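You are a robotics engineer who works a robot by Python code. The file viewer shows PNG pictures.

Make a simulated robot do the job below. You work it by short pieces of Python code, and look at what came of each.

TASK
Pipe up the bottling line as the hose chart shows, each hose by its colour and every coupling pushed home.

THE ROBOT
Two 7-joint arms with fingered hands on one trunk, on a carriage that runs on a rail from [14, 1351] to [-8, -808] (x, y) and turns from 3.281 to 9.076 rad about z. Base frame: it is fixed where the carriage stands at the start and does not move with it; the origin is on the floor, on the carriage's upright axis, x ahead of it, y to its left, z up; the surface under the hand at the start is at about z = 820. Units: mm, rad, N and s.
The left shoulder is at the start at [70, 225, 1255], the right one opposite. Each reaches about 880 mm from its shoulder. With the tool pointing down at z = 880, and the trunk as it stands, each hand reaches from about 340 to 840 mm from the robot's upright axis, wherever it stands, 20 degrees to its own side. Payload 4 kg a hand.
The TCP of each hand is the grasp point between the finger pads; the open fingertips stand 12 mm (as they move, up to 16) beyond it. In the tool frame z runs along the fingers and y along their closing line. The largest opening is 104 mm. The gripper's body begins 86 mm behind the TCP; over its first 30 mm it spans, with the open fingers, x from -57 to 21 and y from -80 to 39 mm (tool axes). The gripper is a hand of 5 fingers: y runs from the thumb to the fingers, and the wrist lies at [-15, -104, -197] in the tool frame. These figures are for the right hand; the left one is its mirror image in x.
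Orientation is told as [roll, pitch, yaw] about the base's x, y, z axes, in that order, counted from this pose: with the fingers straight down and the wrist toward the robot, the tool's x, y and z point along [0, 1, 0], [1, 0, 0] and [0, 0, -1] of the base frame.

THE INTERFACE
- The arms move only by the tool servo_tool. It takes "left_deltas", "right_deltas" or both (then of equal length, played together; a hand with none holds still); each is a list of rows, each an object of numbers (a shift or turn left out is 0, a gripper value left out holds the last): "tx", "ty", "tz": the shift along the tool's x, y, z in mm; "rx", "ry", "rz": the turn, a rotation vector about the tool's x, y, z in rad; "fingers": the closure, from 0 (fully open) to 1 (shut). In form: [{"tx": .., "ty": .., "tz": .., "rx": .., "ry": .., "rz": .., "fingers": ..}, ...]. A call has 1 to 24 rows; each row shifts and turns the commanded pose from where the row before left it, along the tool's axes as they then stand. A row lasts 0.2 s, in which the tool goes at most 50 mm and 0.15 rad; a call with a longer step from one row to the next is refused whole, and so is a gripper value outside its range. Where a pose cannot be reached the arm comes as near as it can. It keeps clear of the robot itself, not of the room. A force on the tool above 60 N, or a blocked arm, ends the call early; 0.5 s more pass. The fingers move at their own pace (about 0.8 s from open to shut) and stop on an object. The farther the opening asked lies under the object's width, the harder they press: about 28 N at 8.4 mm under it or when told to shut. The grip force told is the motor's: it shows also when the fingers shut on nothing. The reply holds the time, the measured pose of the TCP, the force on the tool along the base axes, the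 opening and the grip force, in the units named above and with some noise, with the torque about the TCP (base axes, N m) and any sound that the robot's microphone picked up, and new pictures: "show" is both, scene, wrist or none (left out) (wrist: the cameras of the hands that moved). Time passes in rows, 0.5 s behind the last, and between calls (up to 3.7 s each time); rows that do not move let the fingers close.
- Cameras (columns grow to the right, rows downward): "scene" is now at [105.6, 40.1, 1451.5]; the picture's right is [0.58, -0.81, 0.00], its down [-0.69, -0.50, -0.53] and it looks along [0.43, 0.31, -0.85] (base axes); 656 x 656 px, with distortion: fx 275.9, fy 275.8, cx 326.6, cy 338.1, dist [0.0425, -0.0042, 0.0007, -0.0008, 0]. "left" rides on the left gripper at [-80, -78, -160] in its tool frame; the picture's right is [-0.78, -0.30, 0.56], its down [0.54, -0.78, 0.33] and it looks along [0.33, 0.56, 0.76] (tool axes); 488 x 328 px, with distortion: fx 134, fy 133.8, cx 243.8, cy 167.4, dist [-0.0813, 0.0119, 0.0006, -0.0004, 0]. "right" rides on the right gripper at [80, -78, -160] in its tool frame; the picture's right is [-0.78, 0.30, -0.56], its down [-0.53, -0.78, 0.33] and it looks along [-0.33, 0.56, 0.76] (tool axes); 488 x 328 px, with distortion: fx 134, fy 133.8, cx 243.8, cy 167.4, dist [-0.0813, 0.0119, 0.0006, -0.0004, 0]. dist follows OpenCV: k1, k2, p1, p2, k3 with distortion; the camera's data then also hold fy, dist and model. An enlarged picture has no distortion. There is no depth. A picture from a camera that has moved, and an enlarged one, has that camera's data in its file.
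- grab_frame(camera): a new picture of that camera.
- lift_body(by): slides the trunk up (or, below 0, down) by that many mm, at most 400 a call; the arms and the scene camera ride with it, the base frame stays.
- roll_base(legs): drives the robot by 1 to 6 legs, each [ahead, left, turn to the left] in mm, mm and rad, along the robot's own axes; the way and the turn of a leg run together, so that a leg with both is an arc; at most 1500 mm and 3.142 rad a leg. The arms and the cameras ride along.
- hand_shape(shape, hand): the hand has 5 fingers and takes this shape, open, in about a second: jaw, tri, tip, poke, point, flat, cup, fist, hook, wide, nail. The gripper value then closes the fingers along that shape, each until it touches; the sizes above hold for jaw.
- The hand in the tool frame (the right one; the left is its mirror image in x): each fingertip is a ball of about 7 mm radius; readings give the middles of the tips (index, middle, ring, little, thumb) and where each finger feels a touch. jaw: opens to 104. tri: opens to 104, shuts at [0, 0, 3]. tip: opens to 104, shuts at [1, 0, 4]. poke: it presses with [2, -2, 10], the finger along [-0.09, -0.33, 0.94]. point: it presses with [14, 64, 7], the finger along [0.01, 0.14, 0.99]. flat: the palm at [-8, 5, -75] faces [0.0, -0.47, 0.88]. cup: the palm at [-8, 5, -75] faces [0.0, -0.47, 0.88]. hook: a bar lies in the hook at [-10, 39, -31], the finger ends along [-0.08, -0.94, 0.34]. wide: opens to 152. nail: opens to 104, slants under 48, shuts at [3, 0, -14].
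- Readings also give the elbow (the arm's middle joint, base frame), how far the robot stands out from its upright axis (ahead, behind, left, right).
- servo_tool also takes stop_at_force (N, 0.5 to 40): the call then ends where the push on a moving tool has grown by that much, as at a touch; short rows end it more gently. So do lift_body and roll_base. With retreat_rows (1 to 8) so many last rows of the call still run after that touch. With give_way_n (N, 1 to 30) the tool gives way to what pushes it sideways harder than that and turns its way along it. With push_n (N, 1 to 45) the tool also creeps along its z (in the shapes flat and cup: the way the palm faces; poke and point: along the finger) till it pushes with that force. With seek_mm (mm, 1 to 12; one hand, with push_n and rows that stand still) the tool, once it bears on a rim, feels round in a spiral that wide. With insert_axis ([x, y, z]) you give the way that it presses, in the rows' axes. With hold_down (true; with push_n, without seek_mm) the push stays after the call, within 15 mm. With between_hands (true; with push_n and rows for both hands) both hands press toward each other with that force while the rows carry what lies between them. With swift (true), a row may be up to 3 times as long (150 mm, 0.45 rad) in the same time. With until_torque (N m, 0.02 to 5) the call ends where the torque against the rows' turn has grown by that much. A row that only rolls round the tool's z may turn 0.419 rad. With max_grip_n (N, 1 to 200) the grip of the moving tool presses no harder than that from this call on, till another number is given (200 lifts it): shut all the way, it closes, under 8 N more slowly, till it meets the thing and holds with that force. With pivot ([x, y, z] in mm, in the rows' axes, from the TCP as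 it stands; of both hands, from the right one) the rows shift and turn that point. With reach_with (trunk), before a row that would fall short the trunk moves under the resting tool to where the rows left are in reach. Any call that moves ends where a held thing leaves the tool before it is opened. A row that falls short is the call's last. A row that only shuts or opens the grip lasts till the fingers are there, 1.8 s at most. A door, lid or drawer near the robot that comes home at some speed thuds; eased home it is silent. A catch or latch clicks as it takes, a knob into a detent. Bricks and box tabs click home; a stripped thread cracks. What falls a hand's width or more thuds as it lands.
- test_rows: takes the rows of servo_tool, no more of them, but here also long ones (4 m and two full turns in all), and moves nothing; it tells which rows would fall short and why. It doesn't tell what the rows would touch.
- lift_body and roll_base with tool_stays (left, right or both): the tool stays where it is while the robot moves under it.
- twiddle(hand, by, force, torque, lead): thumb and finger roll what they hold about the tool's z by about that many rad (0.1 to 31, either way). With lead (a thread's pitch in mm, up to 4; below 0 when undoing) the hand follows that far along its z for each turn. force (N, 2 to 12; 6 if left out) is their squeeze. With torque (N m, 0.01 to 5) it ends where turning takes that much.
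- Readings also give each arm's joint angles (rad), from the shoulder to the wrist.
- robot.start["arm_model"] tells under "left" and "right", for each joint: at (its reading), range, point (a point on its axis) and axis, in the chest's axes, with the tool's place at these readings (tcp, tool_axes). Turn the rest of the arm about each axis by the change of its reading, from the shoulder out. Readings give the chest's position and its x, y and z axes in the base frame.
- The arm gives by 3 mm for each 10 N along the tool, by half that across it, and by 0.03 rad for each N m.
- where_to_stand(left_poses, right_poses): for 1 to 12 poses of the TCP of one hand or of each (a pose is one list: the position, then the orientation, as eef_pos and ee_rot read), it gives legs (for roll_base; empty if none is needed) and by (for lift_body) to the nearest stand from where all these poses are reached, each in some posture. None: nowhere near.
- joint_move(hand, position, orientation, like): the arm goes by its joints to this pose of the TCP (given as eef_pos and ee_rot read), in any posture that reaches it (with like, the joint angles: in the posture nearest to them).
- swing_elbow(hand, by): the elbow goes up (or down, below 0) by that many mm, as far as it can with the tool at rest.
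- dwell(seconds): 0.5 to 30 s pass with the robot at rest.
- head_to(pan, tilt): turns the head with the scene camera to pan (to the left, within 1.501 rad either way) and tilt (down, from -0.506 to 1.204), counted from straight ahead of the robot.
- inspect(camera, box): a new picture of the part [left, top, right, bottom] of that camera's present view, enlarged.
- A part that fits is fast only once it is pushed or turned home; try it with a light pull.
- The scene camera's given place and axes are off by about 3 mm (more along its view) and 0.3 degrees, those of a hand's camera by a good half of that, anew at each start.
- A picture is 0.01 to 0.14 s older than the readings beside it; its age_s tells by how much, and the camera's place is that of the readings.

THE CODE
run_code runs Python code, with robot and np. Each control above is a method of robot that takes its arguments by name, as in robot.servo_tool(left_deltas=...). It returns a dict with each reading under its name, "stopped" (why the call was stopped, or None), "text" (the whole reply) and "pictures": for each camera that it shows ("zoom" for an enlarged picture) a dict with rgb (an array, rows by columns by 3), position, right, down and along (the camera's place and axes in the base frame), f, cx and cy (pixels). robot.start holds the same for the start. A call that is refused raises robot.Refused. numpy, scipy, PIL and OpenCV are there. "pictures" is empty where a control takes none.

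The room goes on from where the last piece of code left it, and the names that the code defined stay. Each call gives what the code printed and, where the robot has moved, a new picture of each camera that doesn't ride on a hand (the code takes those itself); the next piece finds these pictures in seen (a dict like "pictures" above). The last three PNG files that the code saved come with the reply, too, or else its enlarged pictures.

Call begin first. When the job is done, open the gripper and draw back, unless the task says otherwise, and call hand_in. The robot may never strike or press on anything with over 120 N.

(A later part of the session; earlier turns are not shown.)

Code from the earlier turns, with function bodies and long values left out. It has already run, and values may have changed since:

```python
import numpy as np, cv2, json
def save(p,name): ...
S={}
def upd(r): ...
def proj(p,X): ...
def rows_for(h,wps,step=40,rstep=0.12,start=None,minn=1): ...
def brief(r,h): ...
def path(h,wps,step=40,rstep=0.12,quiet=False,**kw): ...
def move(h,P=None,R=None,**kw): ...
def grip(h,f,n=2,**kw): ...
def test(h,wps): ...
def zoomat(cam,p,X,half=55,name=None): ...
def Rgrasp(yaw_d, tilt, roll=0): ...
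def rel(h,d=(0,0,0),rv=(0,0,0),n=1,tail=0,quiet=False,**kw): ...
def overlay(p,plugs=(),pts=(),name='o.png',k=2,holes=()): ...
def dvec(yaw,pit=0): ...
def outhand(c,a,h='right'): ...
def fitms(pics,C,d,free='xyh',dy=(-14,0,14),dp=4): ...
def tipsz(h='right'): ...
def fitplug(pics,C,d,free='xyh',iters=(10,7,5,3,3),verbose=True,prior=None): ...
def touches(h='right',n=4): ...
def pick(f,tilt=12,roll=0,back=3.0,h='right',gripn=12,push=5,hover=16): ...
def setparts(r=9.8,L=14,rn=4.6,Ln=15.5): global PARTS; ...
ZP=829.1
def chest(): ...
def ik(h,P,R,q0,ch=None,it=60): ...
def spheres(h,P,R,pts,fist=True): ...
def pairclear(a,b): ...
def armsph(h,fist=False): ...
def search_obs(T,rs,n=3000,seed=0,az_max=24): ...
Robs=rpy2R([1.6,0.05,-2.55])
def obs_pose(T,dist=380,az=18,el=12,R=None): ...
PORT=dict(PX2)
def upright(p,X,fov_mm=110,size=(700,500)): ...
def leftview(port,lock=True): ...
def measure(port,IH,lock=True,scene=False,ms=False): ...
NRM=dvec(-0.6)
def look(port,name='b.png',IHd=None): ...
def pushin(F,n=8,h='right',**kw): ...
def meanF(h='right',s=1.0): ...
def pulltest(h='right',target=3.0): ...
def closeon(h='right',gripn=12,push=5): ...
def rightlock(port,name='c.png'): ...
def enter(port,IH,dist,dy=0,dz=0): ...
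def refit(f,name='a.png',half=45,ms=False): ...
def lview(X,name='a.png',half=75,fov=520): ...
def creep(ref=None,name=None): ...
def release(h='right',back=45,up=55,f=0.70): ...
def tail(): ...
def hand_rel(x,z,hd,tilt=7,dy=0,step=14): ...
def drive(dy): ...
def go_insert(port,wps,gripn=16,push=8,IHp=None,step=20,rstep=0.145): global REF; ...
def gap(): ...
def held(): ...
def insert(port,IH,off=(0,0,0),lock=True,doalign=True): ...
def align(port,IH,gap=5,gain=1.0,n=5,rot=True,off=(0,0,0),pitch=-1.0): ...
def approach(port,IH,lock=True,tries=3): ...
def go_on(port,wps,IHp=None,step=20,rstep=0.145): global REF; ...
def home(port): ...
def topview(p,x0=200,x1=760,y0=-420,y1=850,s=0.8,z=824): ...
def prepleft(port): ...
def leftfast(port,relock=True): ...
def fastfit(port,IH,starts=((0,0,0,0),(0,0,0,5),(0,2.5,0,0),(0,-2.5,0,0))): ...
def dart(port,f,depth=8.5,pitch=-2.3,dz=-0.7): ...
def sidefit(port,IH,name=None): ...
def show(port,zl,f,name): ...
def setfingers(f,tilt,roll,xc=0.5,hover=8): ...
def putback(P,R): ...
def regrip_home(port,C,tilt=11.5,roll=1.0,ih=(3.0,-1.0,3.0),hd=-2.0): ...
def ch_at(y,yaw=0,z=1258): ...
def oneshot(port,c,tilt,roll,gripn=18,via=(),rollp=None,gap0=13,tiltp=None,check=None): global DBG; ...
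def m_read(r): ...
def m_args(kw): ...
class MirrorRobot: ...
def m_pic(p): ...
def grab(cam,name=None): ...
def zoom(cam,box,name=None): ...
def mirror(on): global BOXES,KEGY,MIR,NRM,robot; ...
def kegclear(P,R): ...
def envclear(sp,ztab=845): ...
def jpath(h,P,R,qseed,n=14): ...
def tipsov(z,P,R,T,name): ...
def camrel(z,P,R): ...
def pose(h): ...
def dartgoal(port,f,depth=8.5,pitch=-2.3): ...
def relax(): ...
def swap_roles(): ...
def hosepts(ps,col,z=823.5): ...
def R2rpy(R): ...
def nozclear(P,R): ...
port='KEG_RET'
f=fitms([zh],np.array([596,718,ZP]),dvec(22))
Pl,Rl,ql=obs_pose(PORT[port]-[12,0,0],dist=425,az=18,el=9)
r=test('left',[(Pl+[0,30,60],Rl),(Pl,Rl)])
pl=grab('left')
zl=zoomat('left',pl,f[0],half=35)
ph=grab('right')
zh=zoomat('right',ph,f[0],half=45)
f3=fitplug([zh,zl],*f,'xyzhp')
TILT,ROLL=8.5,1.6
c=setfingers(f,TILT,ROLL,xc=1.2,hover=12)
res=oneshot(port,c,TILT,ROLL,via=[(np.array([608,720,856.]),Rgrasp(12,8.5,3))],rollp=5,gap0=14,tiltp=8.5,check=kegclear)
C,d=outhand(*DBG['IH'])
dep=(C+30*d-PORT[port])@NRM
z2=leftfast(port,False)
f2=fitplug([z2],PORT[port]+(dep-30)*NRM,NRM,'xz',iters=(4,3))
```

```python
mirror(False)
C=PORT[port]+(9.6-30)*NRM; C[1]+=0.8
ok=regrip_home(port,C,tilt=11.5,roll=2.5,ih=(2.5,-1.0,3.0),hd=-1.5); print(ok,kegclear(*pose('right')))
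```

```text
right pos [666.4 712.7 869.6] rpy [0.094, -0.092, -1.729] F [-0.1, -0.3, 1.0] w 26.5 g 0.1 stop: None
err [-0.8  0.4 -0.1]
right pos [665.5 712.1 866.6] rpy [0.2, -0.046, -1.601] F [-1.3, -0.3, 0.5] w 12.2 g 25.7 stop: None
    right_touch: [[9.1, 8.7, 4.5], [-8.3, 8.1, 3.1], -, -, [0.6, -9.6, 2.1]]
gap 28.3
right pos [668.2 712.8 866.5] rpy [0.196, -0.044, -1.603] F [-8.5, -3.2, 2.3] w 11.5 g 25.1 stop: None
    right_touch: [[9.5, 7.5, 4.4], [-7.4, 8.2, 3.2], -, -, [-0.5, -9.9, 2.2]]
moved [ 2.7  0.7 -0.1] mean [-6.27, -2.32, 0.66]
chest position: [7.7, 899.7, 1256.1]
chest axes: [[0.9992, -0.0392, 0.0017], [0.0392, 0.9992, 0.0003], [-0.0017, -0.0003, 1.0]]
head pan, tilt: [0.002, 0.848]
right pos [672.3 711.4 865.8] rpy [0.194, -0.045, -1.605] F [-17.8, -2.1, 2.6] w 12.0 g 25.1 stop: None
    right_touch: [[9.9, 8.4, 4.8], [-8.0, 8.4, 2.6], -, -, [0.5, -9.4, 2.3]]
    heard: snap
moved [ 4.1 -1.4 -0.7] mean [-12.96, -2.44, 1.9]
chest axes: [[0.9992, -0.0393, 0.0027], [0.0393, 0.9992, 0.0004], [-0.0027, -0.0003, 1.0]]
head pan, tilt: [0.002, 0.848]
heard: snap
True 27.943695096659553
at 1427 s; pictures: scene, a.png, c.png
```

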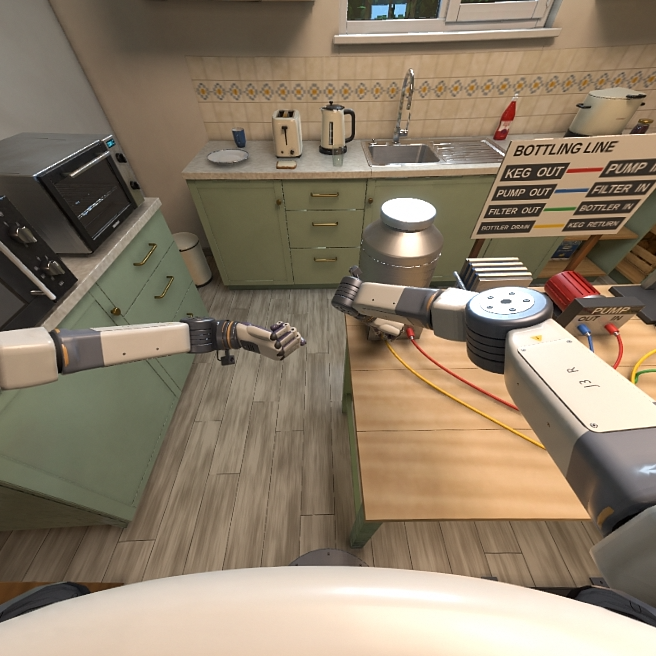

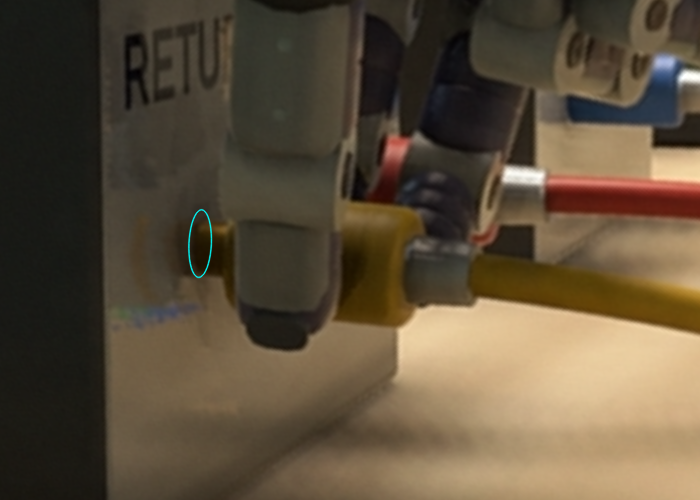

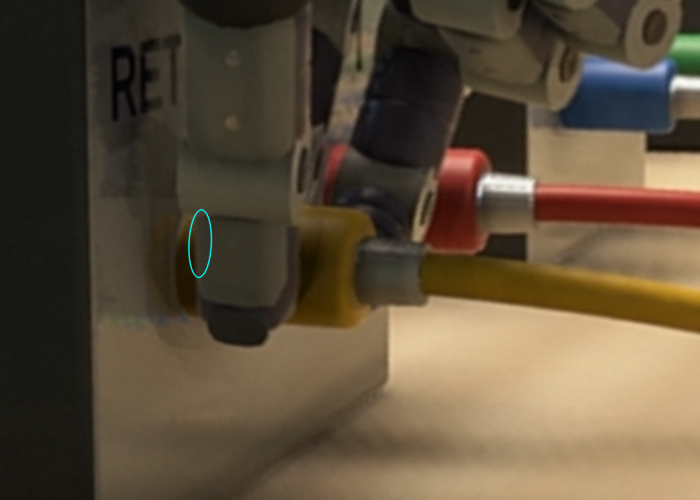

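```python
mirror(False)
pulltest(); release(); z2=leftfast(port,False)
f2=fitplug([z2],PORT[port]+(15.5-30)*NRM,NRM,'xzp',iters=(4,3)); show(port,z2,None,'c.png'); print('tip depth',(f2[0]+30*f2[1]-PORT[port]))
move('right',np.array([560,680,900.]),Rgrasp(5,10,0),step=25,quiet=True)
ph=grab('right'); zh=zoomat('right',ph,(PORT['KEG_RET']+PORT['KEG_OUT'])/2-[15,0,0],half=70); save(cv2.resize(zh['rgb'],None,fx=1.6,fy=1.6,interpolation=cv2.INTER_CUBIC),'a.png')
```

```text
F [-16.7  -2.2   2.4] [672.3 711.5 865.8]
  F [-12.2  -2.7   0.8] [672.1 711.6 865.9]
  F [-5.6 -0.2  1. ] [673.8 712.  867.4]
  F [-4.2 -1.   0.6] [672.4 713.3 867.8]
  F [-3.3 -0.7  0.4] [672.2 713.2 867.9]
  F [-1.  -0.6  0.2] [672.2 713.1 867.9]
  F [ 2.  -0.2  0.1] [671.9 713.1 867.9]
  F [2.7 1.2 0.6] [671.6 712.5 867.5]
right pos [670.8 712.  866.1] rpy [0.199, -0.046, -1.599] F [-0.5, -0.1, -0.2] w 33.7 g 0.1 stop: None
right pos [625.  712.4 921.8] rpy [0.199, -0.044, -1.597] F [1.0, 0.3, 0.8] w 33.7 g 0.1 stop: None
fit [674.  712.8 863.6] yaw -0.6 pitch 1.4 med res 0.60 n 58
tip depth [15.3 -0.2  0.4]
at 1440 s; pictures: scene, c.png, a.png
```

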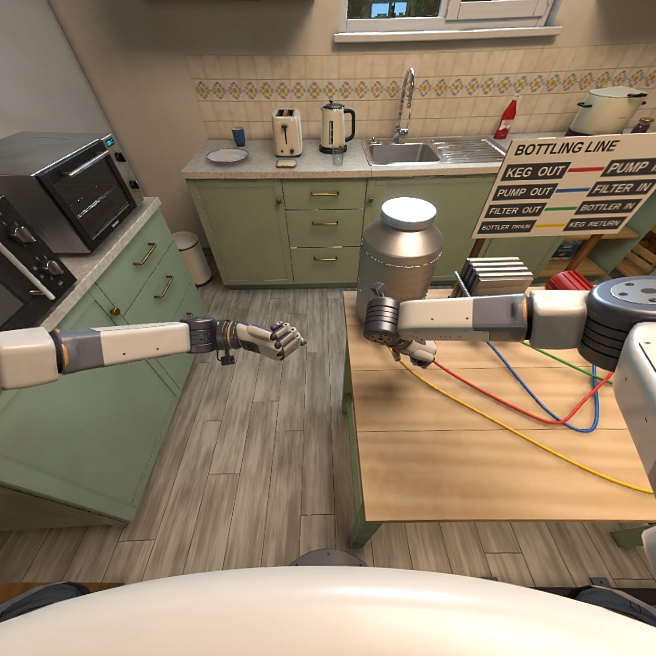

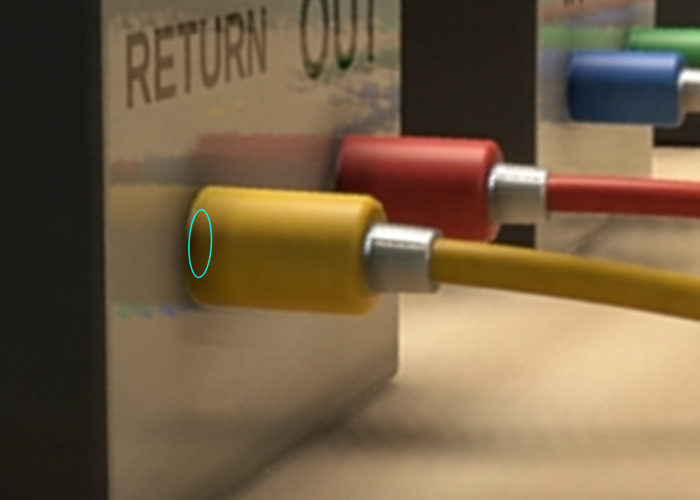

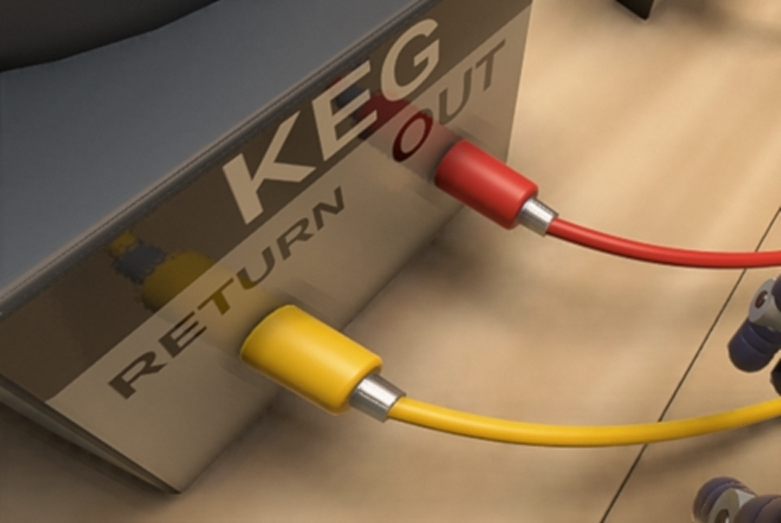

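```python
mirror(False)
by=S['robot x, y, heading'][1]
path('left',[(np.array([480,by+60,1150.]),Robs)],step=45)
tiles=[]
def inspect_pair(a,b):
    ym=(PORT[a][1]+PORT[b][1])/2
    P=np.array([600,ym-85,935.]); R=Rgrasp(0,10,0); r=robot.test_rows(right_deltas=rows_for('right',[(P,R)],step=4000,rstep=1.0))
    assert 'every row' in r['text'],r['text']
    move('right',P,R,step=30,quiet=True); upd(robot.dwell(seconds=0.5)); ph=grab('right')
    for k in(a,b):
        z=zoomat('right',ph,PORT[k]-[16,0,0],half=41)
        f=fitplug([z],PORT[k]-14.3*NRM,NRM,'xy',iters=(7,4,3),verbose=False); print(k,'tip depth %.1f'%((f[0]+30*NRM-PORT[k])@NRM),'dy %.1f'%(f[0][1]-PORT[k][1]))
        u,v=proj(z,PORT[k]-[14,0,0])[0].astype(int); im=cv2.copyMakeBorder(z['rgb'],100,100,100,100,cv2.BORDER_CONSTANT)[v:v+200,u:u+200]
        im=cv2.resize(im,None,fx=1.5,fy=1.5,interpolation=cv2.INTER_CUBIC).copy(); cv2.putText(im,k,(5,18),0,0.6,(255,255,255),2); tiles.append(im)
inspect_pair('KEG_RET','KEG_OUT')
move('right',pose('right')[0]+[-60,0,20],None,step=30,quiet=True)
for a,b,y in [('FIL_IN','FIL_OUT',620),('PUMP_OUT','PUMP_IN',330),('BOT_IN','BOT_DR',20)]:
    drive(y-S['robot x, y, heading'][1]); inspect_pair(a,b)
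    move('right',pose('right')[0]+[-60,0,20],None,step=30,quiet=True)
save(np.vstack([np.hstack(tiles[:4]),np.hstack(tiles[4:])]),'a.png')
```

```text
left pos [ 480.1  957.7 1151.7] rpy [1.601, 0.05, -2.549] F [1.3, -0.6, 0.0] w 0.2 g 0.0 stop: None
KEG_RET tip depth 16.7 dy 1.3
KEG_OUT tip depth 16.2 dy 0.7
base [5.8, 623.4, -0.039] hand [538.6 311.  954.8] stop None g 0.0 33.7 F [0.2, 0.6, 0.2]
FIL_IN tip depth 16.0 dy 0.1
FIL_OUT tip depth 16.2 dy -0.4
base [3.6, 326.9, -0.033] hand [537.3  15.7 954.6] stop None g 0.0 33.7 F [-0.2, -0.5, -0.3]
PUMP_OUT tip depth 15.9 dy -0.1
PUMP_IN tip depth 16.3 dy 0.2
base [-0.1, 18.1, -0.036] hand [ 536.7 -285.7  956. ] stop None g 0.0 33.7 F [0.6, -0.1, -0.2]
BOT_IN tip depth 15.7 dy 1.2
BOT_DR tip depth 15.0 dy 1.2
at 1460 s; pictures: scene, a.png
```

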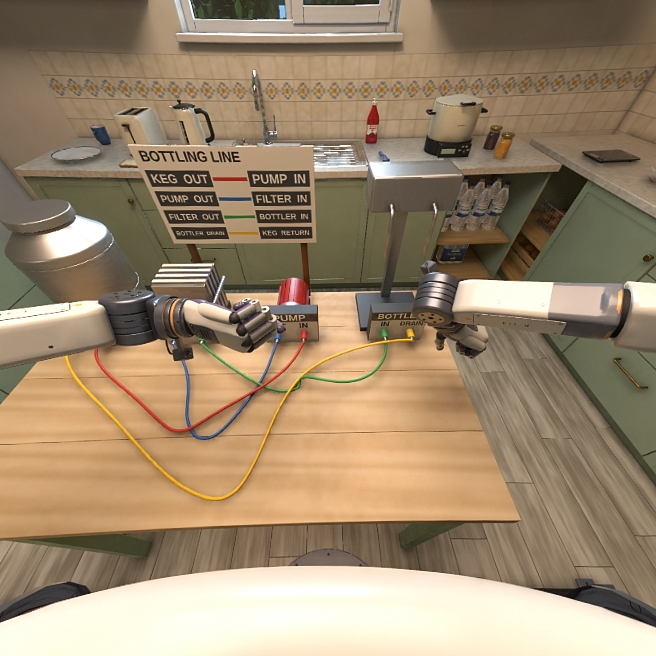

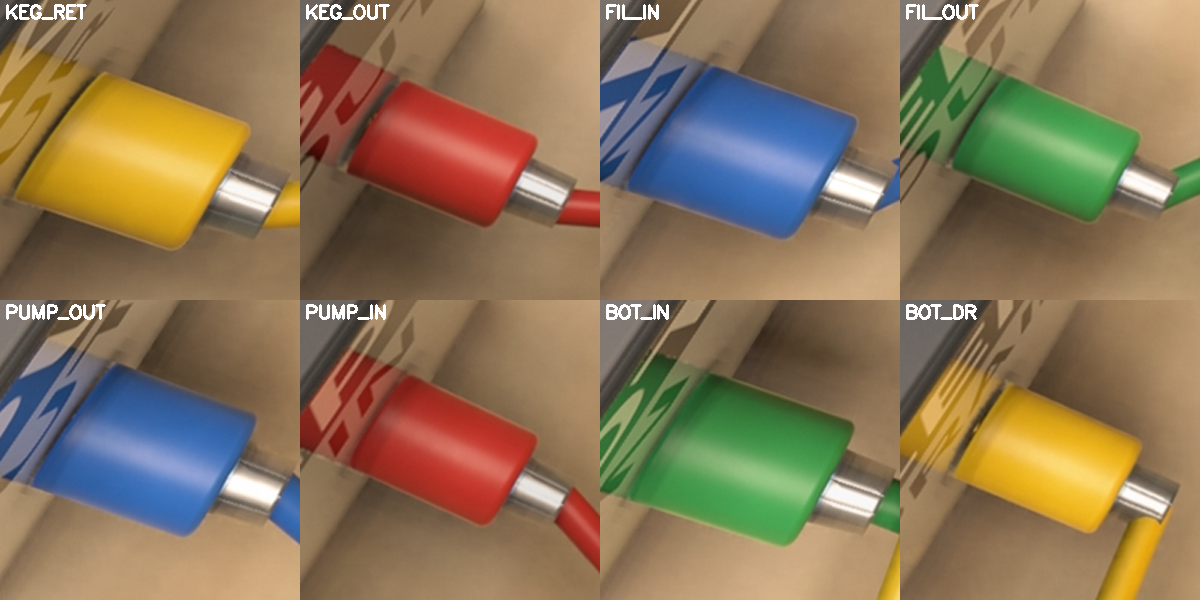

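```python
mirror(False)
def sight(k):
    R=Rgrasp(0,10,0); cam=R@np.array([81,-79,-161.]); P=np.array([PORT[k][0]-3.0,PORT[k][1],0])-cam; P[2]=905
    r=robot.test_rows(right_deltas=rows_for('right',[(P,R)],step=4000,rstep=1.0)); assert 'every row' in r['text'],r['text']
    move('right',P+[0,0,25],R,step=30,quiet=True); move('right',P,R,step=10,quiet=True,stop_at_force=5); upd(robot.dwell(seconds=0.5)); ph=grab('right')
    z=zoomat('right',ph,PORT[k]-[8,0,0],half=36); print(k,'cam-panel %.1f'%((z['position']-PORT[k])@NRM))
    X=PORT[k]+[0,0,0]; s=12.; xs=np.arange(14,-26,-1/s); ys=np.arange(14,-14,-1/s); Y,X_=np.meshgrid(ys,xs)
    pts=X+X_.ravel()[:,None]*NRM+Y.ravel()[:,None]*np.array([-NRM[1],NRM[0],0]); uv=proj(z,pts).reshape(*X_.shape,2).astype(np.float32)
    im=cv2.remap(z['rgb'],uv[...,0],uv[...,1],cv2.INTER_CUBIC).copy(); cv2.putText(im,k,(5,18),0,0.6,(255,255,255),2)
    rel('right',(0,0,30),n=2,quiet=True); return im
T=[sight('BOT_DR'),sight('BOT_IN')]; save(np.hstack(T),'a.png')
```

```text
BOT_DR cam-panel -4.9
BOT_IN cam-panel -4.3
at 1467 s; pictures: scene, a.png
```

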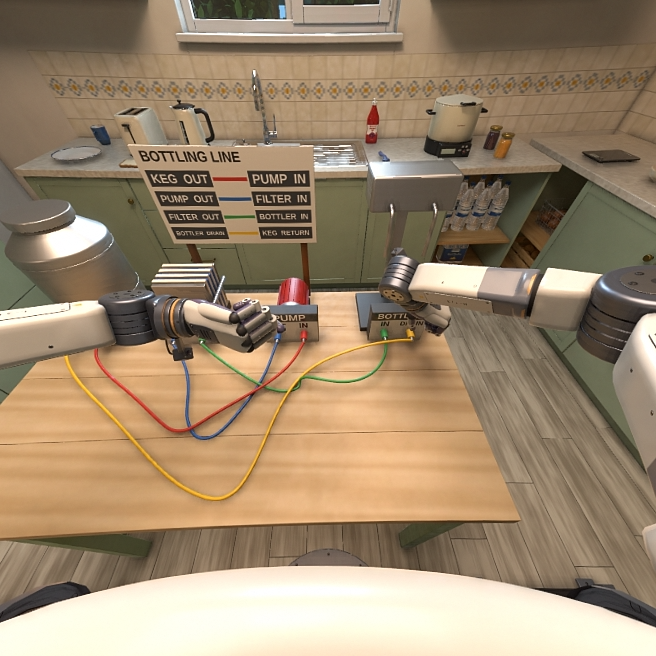

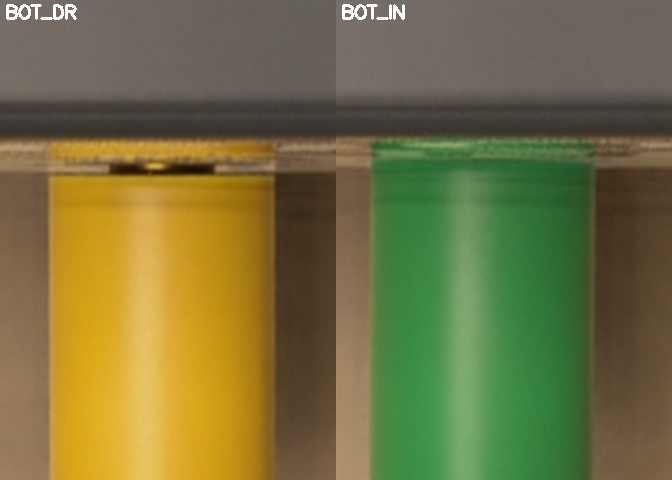

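```python
mirror(False)
def seat(k,roll,check,gapmm=1.0,tilt=14,F=20):
    C=PORT[k]-(14+gapmm)*NRM; R=Rgrasp(-2,tilt,roll); P=C-R@np.array([5.5,-0.8,3.0]); up=-R[:,2]
    W=[(P+up*45-8*NRM,R),(P+up*18-4*NRM,R),(P-1*NRM,R)]
    print('clear',[round(check(*w)) for w in W+[(P+8*NRM,R)]])
    r=test('right',W+[(P+8*NRM,R)]); assert 'every row' in r['text'] and min(check(*w) for w in W+[(P+8*NRM,R)])>8
    grip('right',0.70,n=0,max_grip_n=200)
    move('right',*W[0],step=25,quiet=True); move('right',*W[1],step=8,quiet=True); upd(robot.dwell(seconds=0.5))
    e=W[2][0]-pose('right')[0]; r=rel('right',e,n=6,tail=1,stop_at_force=4)
    if r['stopped']: return False
    e=P-pose('right')[0]; print('err',e)
    if np.linalg.norm(e)>1.2: rel('right',e*0.7,n=1,quiet=True)
    grip('right',1.0,n=2,max_grip_n=25); print('gap',gap())
    if not held(): return False
    pushin(F,n=14); print(S['right_touch']); relax(); release(); return True
print(seat('BOT_DR',10,nozclear))
T=[sight('BOT_DR')]; save(np.hstack(T),'a.png')
```

```text
clear [53, 42, 38, 31]
every row is in reach
right fingertips at the last pose, as now bent (base frame): [[673.0, -266.0, 867.0], [657.0, -266.0, 863.0], [628.0, -226.0, 911.0], [616.0, -224.0, 913.0], [667.0, -220.0, 858.0]]
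right pos [ 623.2 -248.3  937.1] rpy [0.178, 0.0, -1.572] F [0.5, -0.3, 0.1] w 33.7 g 0.1 stop: None
right pos [ 656.5 -243.3  865.7] rpy [0.248, -0.177, -1.606] F [0.8, -0.2, 0.3] w 33.7 g 0.1 stop: None
err [ 0.9  0.3 -0.1]
right pos [ 656.1 -243.3  865.7] rpy [0.248, -0.177, -1.606] F [-1.4, 0.2, -1.1] w 12.2 g 25.0 stop: None
    right_touch: [[8.8, 9.3, 3.9], [-6.9, 7.9, 2.6], -, -, [0.6, -9.1, 1.7]]
gap 26.4
right pos [ 661.8 -245.   864.6] rpy [0.241, -0.177, -1.612] F [-19.0, -0.5, -0.4] w 11.1 g 25.1 stop: None
    right_touch: [[8.3, 9.3, 3.1], [-4.9, 9.1, 1.3], -, -, [-4.6, -8.5, 0.6]]
moved [ 5.7 -1.7 -1.1] mean [-14.81, -0.19, 0.38]
chest position: [-2.1, 17.8, 1256.5]
chest axes: [[0.9994, -0.0355, 0.0027], [0.0355, 0.9994, 0.0001], [-0.0027, 0.0, 1.0]]
head pan, tilt: [0.002, 0.848]
[[8.3, 9.3, 3.1], [-4.9, 9.1, 1.3], None, None, [-4.6, -8.5, 0.6]]
F [-17.6   0.3   0. ] [ 662.3 -245.2  864.5]
F [-13.7  -0.7  -0.2] [ 661.9 -245.   864.3]
F [-10.   -0.8  -0.1] [ 661.6 -245.   864.5]
F [-5.5 -0.5  1. ] [ 663.  -243.9  864.8]
F [-1.2  0.4 -0.2] [ 662.7 -243.9  865. ]
F [-1.2  0.6 -0.2] [ 662.8 -243.9  865. ]
F [ 0.8  0.2 -0.3] [ 663.4 -243.9  865. ]
right pos [ 662.2 -242.5  865.4] rpy [0.249, -0.176, -1.606] F [-0.6, -0.3, -0.3] w 31.6 g 0.0 stop: None
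    right_touch: [[15.0, 22.4, 5.0], -, -, -, -]
right pos [ 617.7 -243.   923.4] rpy [0.25, -0.176, -1.606] F [-0.9, -0.6, 0.1] w 32.2 g 0.0 stop: None
True
BOT_DR cam-panel -3.8
at 1492 s; pictures: scene, a.png
```

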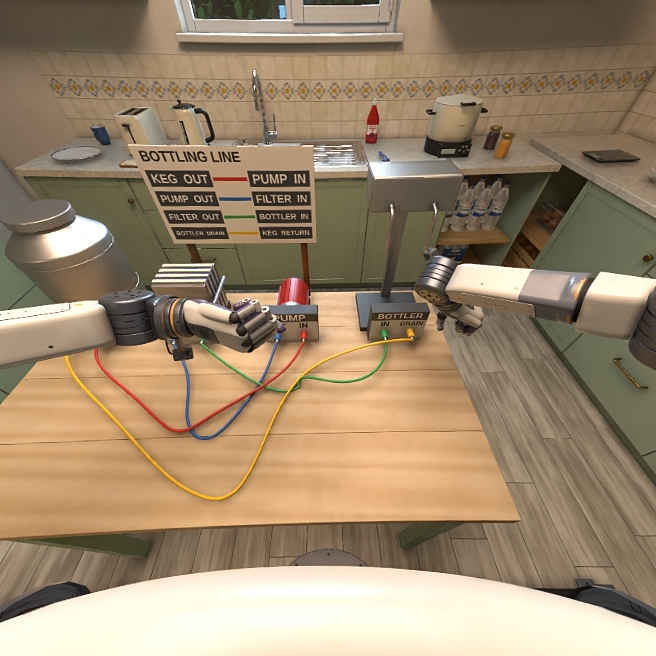

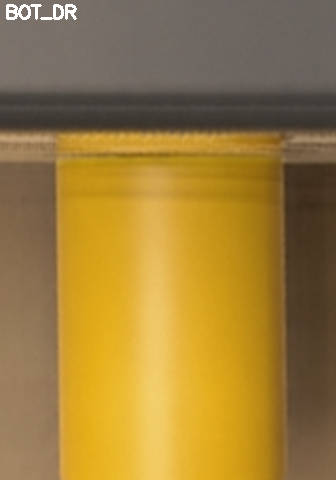

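```python
mirror(False)
def sight(k,off=3.0):
    R=Rgrasp(0,10,0); cam=R@np.array([81,-79,-161.]); P=np.array([PORT[k][0]-off,PORT[k][1],0])-cam; P[2]=905
    assert kegclear(P,R)>10,kegclear(P,R)
    r=robot.test_rows(right_deltas=rows_for('right',[(P,R)],step=4000,rstep=1.0)); assert 'every row' in r['text'],r['text']
    move('right',P+[-25,0,25],R,step=30,quiet=True); move('right',P,R,step=10,quiet=True,stop_at_force=5); upd(robot.dwell(seconds=0.5)); ph=grab('right')
    z=zoomat('right',ph,PORT[k]-[8,0,0],half=36); print(k,'cam-panel %.1f'%((z['position']-PORT[k])@NRM))
    X=PORT[k]+[0,0,0]; s=12.; xs=np.arange(8,-16,-1/s); ys=np.arange(14,-14,-1/s); Y,X_=np.meshgrid(ys,xs)
    pts=X+X_.ravel()[:,None]*NRM+Y.ravel()[:,None]*np.array([-NRM[1],NRM[0],0]); uv=proj(z,pts).reshape(*X_.shape,2).astype(np.float32)
    im=cv2.remap(z['rgb'],uv[...,0],uv[...,1],cv2.INTER_CUBIC).copy(); cv2.putText(im,k,(5,18),0,0.6,(255,255,255),2)
    rel('right',(-30,0,30),n=2,quiet=True); return im
move('right',np.array([540,-290,960.]),Rgrasp(0,10,0),step=30,quiet=True)
T=[]
for ks,y in [(('PUMP_IN','PUMP_OUT'),330),(('FIL_OUT','FIL_IN'),620),(('KEG_OUT','KEG_RET'),890)]:
    drive(y-S['robot x, y, heading'][1])
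    for k in ks: T.append(sight(k,off=6.0 if 'KEG' in k else 3.0))
    move('right',pose('right')[0]+[-50,0,25],None,step=30,quiet=True)
save(np.vstack([np.hstack(T[:3]),np.hstack(T[3:])]),'a.png')
```

```text
base [3.9, 334.1, -0.025] hand [545.6  23.8 959.6] stop None g 0.1 32.2 F [-0.2, 0.9, 0.0]
PUMP_IN cam-panel -3.9
PUMP_OUT cam-panel -2.9
base [4.5, 611.5, -0.028] hand [551.2 344.3 961.8] stop None g 0.1 32.2 F [0.2, 0.1, -0.6]
FIL_OUT cam-panel -4.5
FIL_IN cam-panel -2.0
base [11.2, 891.0, -0.035] hand [554.1 631.4 962.5] stop None g 0.1 32.2 F [0.2, 0.6, -0.3]
KEG_OUT cam-panel -6.9
KEG_RET cam-panel -9.0
at 1529 s; pictures: scene, a.png
```

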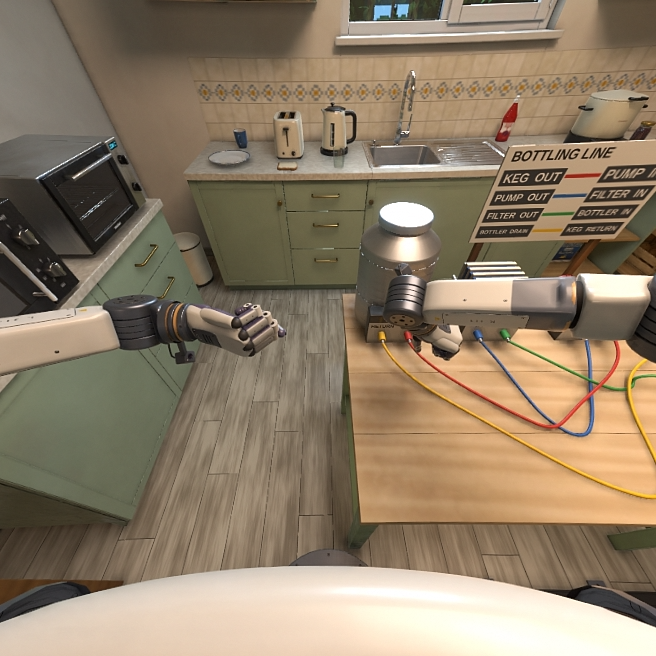

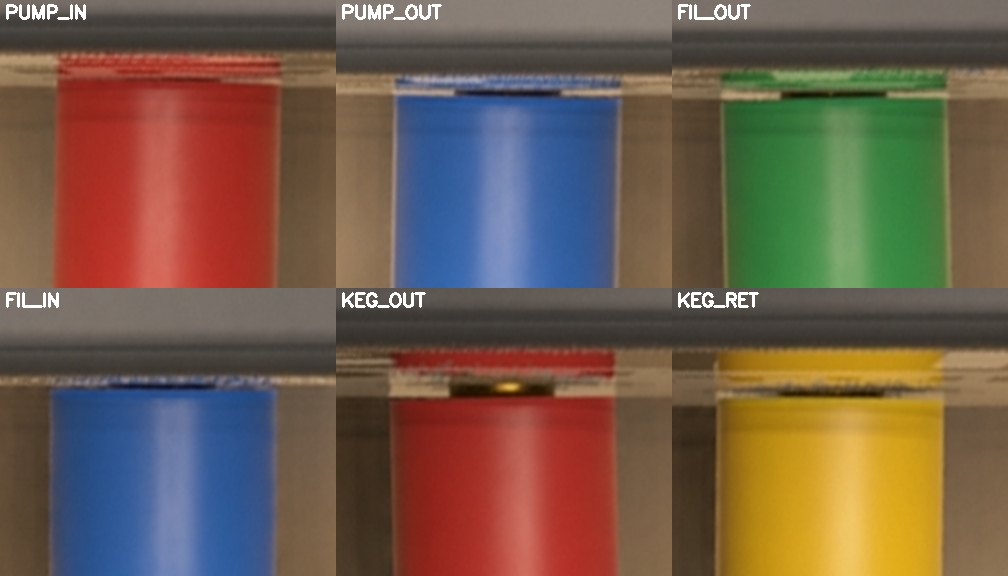

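```python
mirror(False)
def seat(k,roll,check,gapmm=1.0,tilt=14,F=20,zin=3.0):
    C=PORT[k]-(14+gapmm)*NRM; R=Rgrasp(-2,tilt,roll); P=C-R@np.array([5.0,-0.8,zin]); up=-R[:,2]
    W=[(P+up*45-8*NRM,R),(P+up*18-4*NRM,R),(P-1*NRM,R)]
    cl=[round(check(*w)) for w in W+[(P+8*NRM,R)]]
    r=robot.test_rows(right_deltas=rows_for('right',W+[(P+8*NRM,R)],step=4000,rstep=1.0)); assert 'every row' in r['text'] and min(cl)>8,(r['text'],cl)
    q,pts=ik('right',W[0][0],R,S['right_joint angles']); pc=pairclear(spheres('right',W[0][0],R,pts),armsph('left',True)) if q is not None else None; print(k,'clear',cl,'pair',pc)
    assert pc is None or pc>20
    move('right',*W[0],step=25,quiet=True); move('right',*W[1],step=8,quiet=True); upd(robot.dwell(seconds=0.5))
    e=W[2][0]-pose('right')[0]; r=rel('right',e,n=6,tail=1,stop_at_force=4,quiet=True)
    if r['stopped']: return False
    e=P-pose('right')[0]; print('err',e)
    if np.linalg.norm(e)>1.2: rel('right',e*0.7,n=1,quiet=True)
    grip('right',1.0,n=2,max_grip_n=25); print('gap',gap())
    if not held(): return False
    P0=pose('right')[0]; r=upd(robot.servo_tool(right_deltas=[{}]*14,push_n=F,insert_axis=(pose('right')[1].T@NRM).tolist())); brief(r,'right'); print('moved',pose('right')[0]-P0)
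    for i in range(8):
        Fm=meanF('right',0.5)
        if Fm[0]>-2.5: break
        rel('right',NRM*-min(-Fm[0]*0.2,2.5)+np.array([0,np.clip(Fm[1]*0.15,-.7,.7),np.clip(Fm[2]*0.15,-.7,.7)]),n=1,quiet=True)
    grip('right',0.70,n=2,max_grip_n=200)
    up=-pose('right')[1][:,2]; rel('right',up*22-4*NRM,n=4,quiet=True,stop_at_force=5); rel('right',-NRM*35+[0,0,33],n=4,quiet=True); return True
print(seat('KEG_OUT',10,kegclear,gapmm=1.3,tilt=20,zin=2.0)); T=[sight('KEG_OUT',6.0)]
print(seat('KEG_RET',3,kegclear,gapmm=0.8,tilt=14)); T.append(sight('KEG_RET',6.0))
save(np.hstack(T),'a.png')
```

```text
KEG_OUT clear [44, 31, 21, 13] pair 153.66590274257635
err [-0.2  1.7  0. ]
right pos [667.3 635.2 864. ] rpy [0.348, -0.175, -1.601] F [-0.4, -0.1, -1.1] w 12.3 g 17.6 stop: None
    right_touch: [[8.2, 8.7, 2.1], [-6.6, 8.4, 0.6], -, -, [1.1, -9.9, 1.3]]
gap 25.55
right pos [671.7 633.5 863. ] rpy [0.341, -0.175, -1.612] F [-20.3, 0.4, -1.0] w 11.9 g 25.6 stop: None
    right_touch: [[8.5, 9.2, 3.6], [-5.8, 7.6, 1.7], -, -, [-3.0, -8.3, -0.2]]
moved [ 4.4 -1.7 -1. ]
right pos [671.7 634.9 863.9] rpy [0.348, -0.175, -1.605] F [-1.1, 0.1, 0.0] w 31.9 g 0.1 stop: None
    right_touch: [[13.4, 24.5, 9.1], -, -, -, -]
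True
KEG_OUT cam-panel -4.6
KEG_RET clear [53, 45, 39, 33] pair 116.9788334044699
err [ 1.4 -1.3 -0. ]
right pos [667.5 712.  865.3] rpy [0.251, -0.056, -1.601] F [1.9, 0.1, -0.4] w 10.6 g 25.2 stop: None
    right_touch: [[7.6, 8.6, 4.2], [-7.7, 9.4, 2.3], -, -, [0.0, -9.3, 2.0]]
gap 27.4
right pos [673.9 711.6 864.6] rpy [0.241, -0.058, -1.608] F [-19.0, 0.3, 0.0] w 10.6 g 25.2 stop: None
    right_touch: [[6.6, 8.3, 3.7], [-8.1, 9.2, 2.0], -, -, [-5.2, -9.3, 0.9]]
moved [ 6.4 -0.4 -0.7]
right pos [672.1 712.4 866.4] rpy [0.247, -0.057, -1.601] F [-3.3, -1.1, 0.1] w 34.0 g 0.1 stop: None
    right_touch: [[14.4, 23.6, 8.1], -, -, -, -]
True
KEG_RET cam-panel -6.2
at 1582 s; pictures: scene, a.png
```

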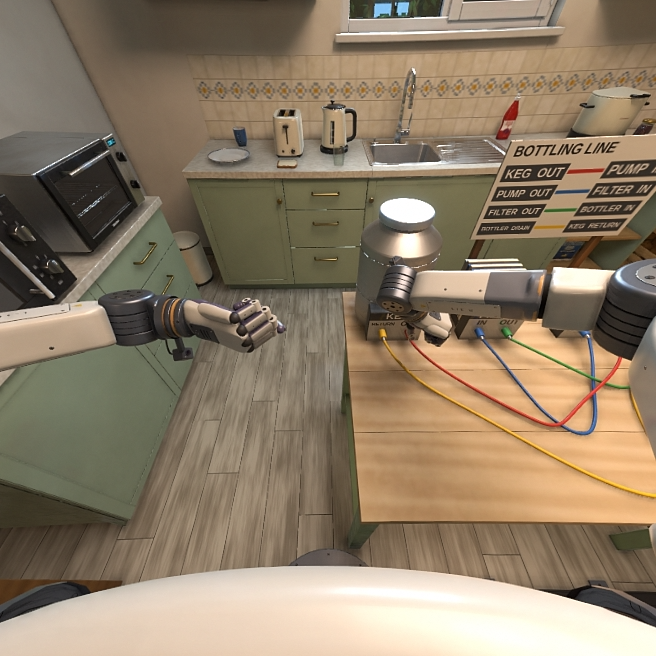

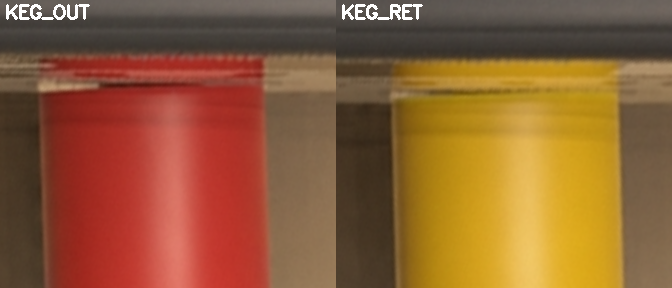

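```python
mirror(False)
move('right',pose('right')[0]+[-50,0,25],None,step=30,quiet=True)
T=[]
for ks,y in [(('FIL_IN','FIL_OUT'),650),(('PUMP_OUT',),400)]:
    drive(y-S['robot x, y, heading'][1])
    for k in ks:
        ok=seat(k,2,kegclear,gapmm=0.5,tilt=14); print(k,ok)
        if not ok: break
        T.append(sight(k))
    if not ok: break
    move('right',pose('right')[0]+[-50,0,25],None,step=30,quiet=True)
save(np.hstack(T),'a.png')
```

```text
base [4.6, 642.2, -0.032] hand [546.2 386.2 960.6] stop None g 0.1 31.6 F [-0.8, -0.2, 1.0]
FIL_IN clear [66, 60, 55, 50] pair 144.03947362113837
err [ 0.3 -0.8 -0.4]
right pos [664.1 433.4 865. ] rpy [0.248, -0.034, -1.602] F [1.6, -2.0, 0.6] w 13.1 g 24.9 stop: None
    right_touch: [[7.2, 9.1, 3.4], [-7.9, 7.2, 1.8], -, -, [1.6, -8.6, 1.6]]
gap 26.65
right pos [671.  433.2 864.8] rpy [0.239, -0.034, -1.608] F [-20.0, -1.7, 0.4] w 13.1 g 24.7 stop: None
    right_touch: [[7.2, 9.1, 3.0], [-8.2, 9.2, 2.9], -, -, [-3.1, -8.4, 1.2]]
moved [ 6.9 -0.2 -0.2]
right pos [669.7 431.9 866.3] rpy [0.248, -0.033, -1.598] F [-0.6, -0.4, 0.2] w 32.5 g 0.1 stop: None
FIL_IN True
FIL_IN cam-panel -3.7
FIL_OUT clear [127, 122, 120, 116] pair 205.8807944436279
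err [ 1.5 -0.9 -0.3]
right pos [665.4 355.7 865. ] rpy [0.247, -0.032, -1.601] F [1.8, 2.4, -1.5] w 12.3 g 25.0 stop: None
    right_touch: [[7.7, 10.2, 3.4], [-9.9, 9.1, 2.5], -, -, [-0.1, -7.2, 1.5]]
gap 26.65
right pos [670.  356.1 864.2] rpy [0.239, -0.033, -1.612] F [-18.1, 3.1, -0.5] w 12.4 g 25.2 stop: None
    right_touch: [[7.9, 10.1, 2.5], [-9.3, 9.1, 1.3], -, -, [-5.6, -8.6, 1.0]]
moved [ 4.6  0.4 -0.8]
right pos [668.8 357.4 864.2] rpy [0.248, -0.033, -1.603] F [-0.8, 0.4, 0.0] w 33.0 g 0.1 stop: None
    right_touch: [[15.0, 23.1, 4.6], -, -, -, -]
FIL_OUT True
FIL_OUT cam-panel -2.0
base [-0.0, 404.9, -0.03] hand [548.6  37.  959.4] stop None g 0.2 32.9 F [0.2, -0.3, 0.3]
PUMP_OUT clear [324, 322, 320, 318] pair 184.81250623748923
err [-0.1 -0.1  1.2]
right pos [661.6 143.5 863.2] rpy [0.245, -0.036, -1.606] F [-0.6, 0.4, 0.4] w 13.3 g 24.8 stop: None
    right_touch: [[9.0, 9.3, 1.7], [-6.9, 8.7, 1.4], -, -, [-0.1, -8.0, 0.8]]
gap 26.049999999999997
right pos [667.7 142.9 861.3] rpy [0.235, -0.037, -1.612] F [-19.4, 0.1, -0.2] w 12.3 g 25.3 stop: None
    right_touch: [[8.5, 9.7, 3.6], [-8.0, 8.1, 0.9], -, -, [-4.4, -7.7, -1.0]]
moved [ 6.1 -0.6 -1.9]
right pos [666.8 144.2 862.6] rpy [0.244, -0.037, -1.605] F [-1.1, -0.5, 1.1] w 35.0 g 0.1 stop: None
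    right_touch: [[15.2, 28.0, 5.6], -, -, -, -]
PUMP_OUT True
PUMP_OUT cam-panel -3.2
at 1669 s; pictures: scene, a.png
```

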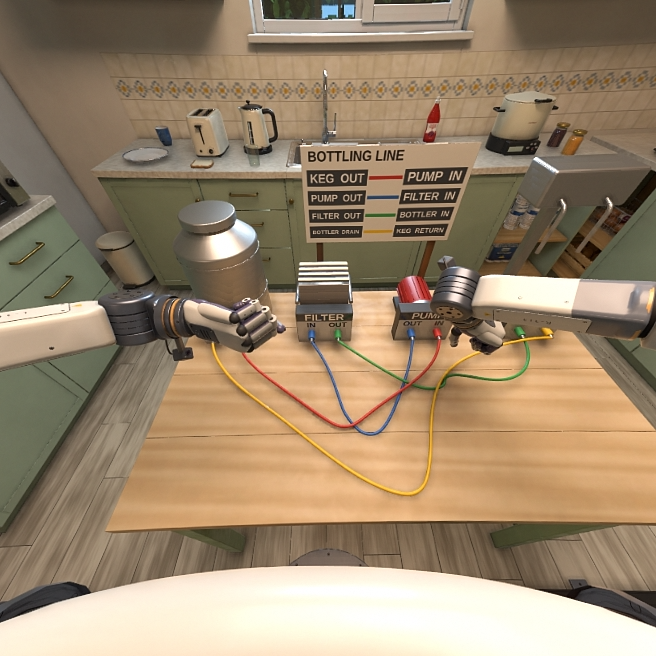

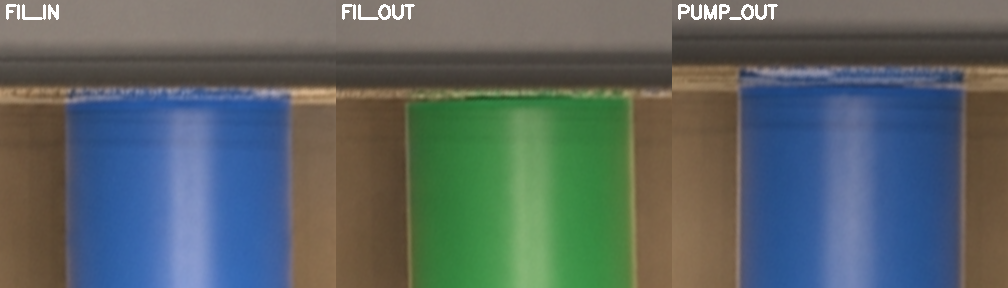

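```python
mirror(False)
by=S['robot x, y, heading'][1]
Wr=[(np.array([440,by-400,1120.]),Rgrasp(35,5,0))]; Wl=[(np.array([430,by+430,1230.]),Robs)]
a=test('right',Wr); b=test('left',Wl)
if 'every row' in a['text']: path('right',Wr,step=35)
if 'every row' in b['text']: path('left',Wl,step=40)
for h in('left','right'):
    upd(robot.hand_shape(shape='jaw',hand=h)); grip(h,0.0,n=2,max_grip_n=200)
drive(235-by); upd(robot.dwell(seconds=5))
ps=grab('scene')
def crop(X,half,hh):
    z=zoomat('scene',ps,np.array(X,float),half=half); u,v=proj(z,X)[0].astype(int); return z['rgb'][max(v-hh,0):max(v-hh,0)+2*hh]
A_=crop([690,540,885],85,130); B_=crop([685,-60,885],85,130); save(np.vstack([A_,B_]),'a.png')
zc=zoom('scene',[250,125,470,265]); save(zc['rgb'],'b.png')
save(topview(ps,y0=-400),'c.png')
```

```text
every row is in reach
right fingertips at the last pose, as now bent (base frame): [[459.0, -10.0, 1117.0], [446.0, -20.0, 1116.0], [412.0, -8.0, 1174.0], [401.0, -13.0, 1180.0], [426.0, 23.0, 1118.0]]
every row is in reach
left fingertips at the last pose, as now bent (base frame): [[401.0, 885.0, 1223.0], [402.0, 886.0, 1239.0], [400.0, 891.0, 1254.0], [398.0, 895.0, 1266.0], [405.0, 839.0, 1209.0]]
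right pos [ 438.7    1.5 1118.7] rpy [0.079, -0.004, -0.955] F [-0.2, -0.1, 0.0] w 31.7 g 0.0 stop: None
left pos [ 429.5  833.4 1227.3] rpy [1.599, 0.053, -2.551] F [0.1, -0.2, 0.0] w 0.2 g 0.0 stop: None
left pos [ 430.   833.4 1227.9] rpy [1.599, 0.053, -2.553] F [0.5, -0.1, -0.5] w 102.9 g 0.0 stop: None
right pos [ 438.2    1.4 1119.5] rpy [0.078, -0.003, -0.958] F [0.3, 0.4, 0.4] w 95.2 g 0.1 stop: None
base [1.6, 234.7, -0.037] hand [ 436.7 -170.  1118.3] stop None g 0.1 95.2 F [-0.1, 0.0, 0.1]
at 1686 s; pictures: scene, a.png, b.png, c.png
```

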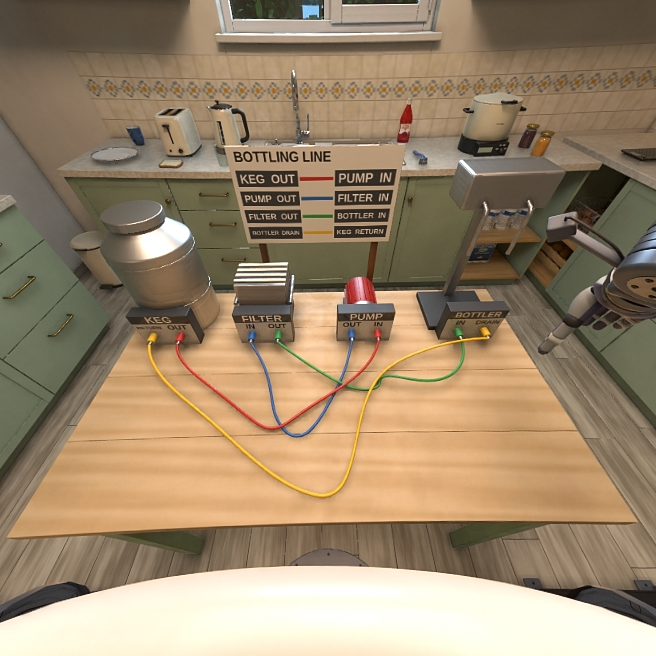

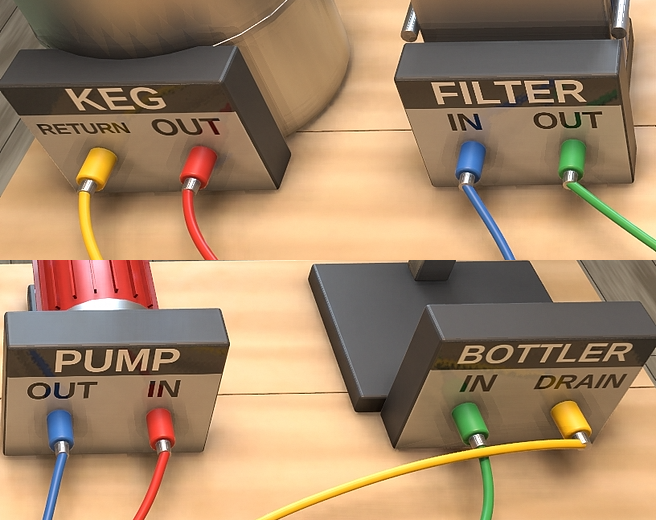

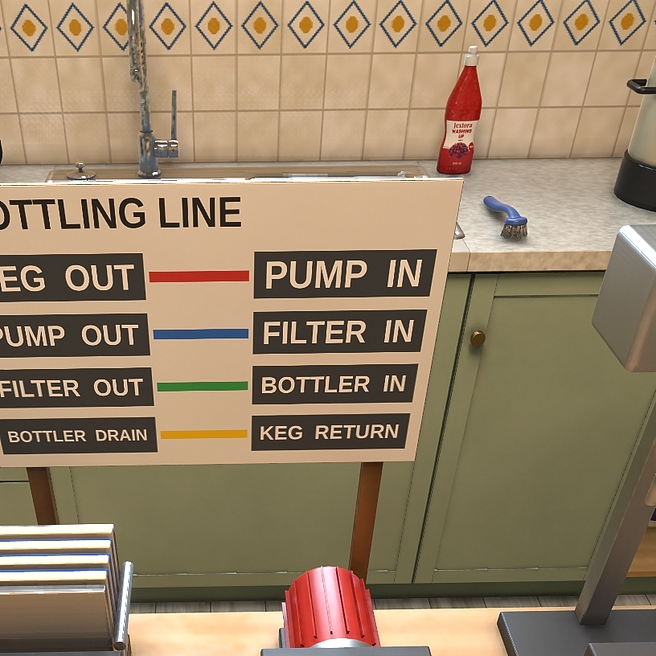

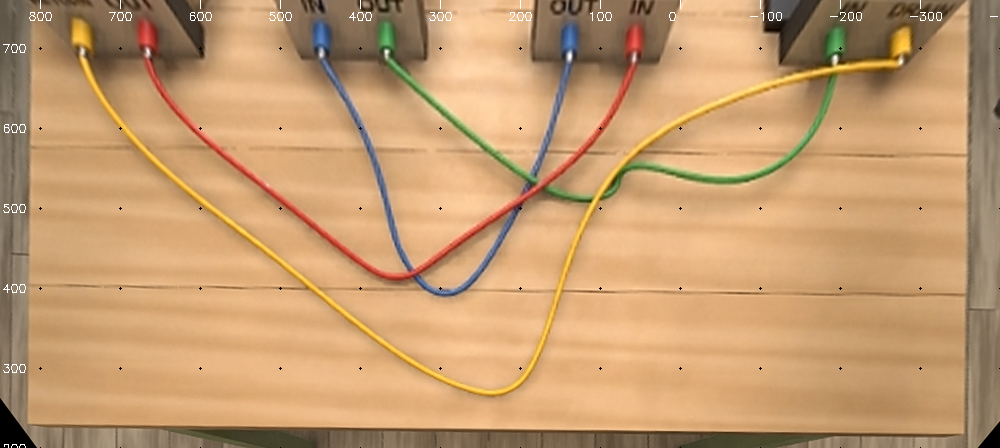

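Request:
hand_in()

```text
Handed in.
```

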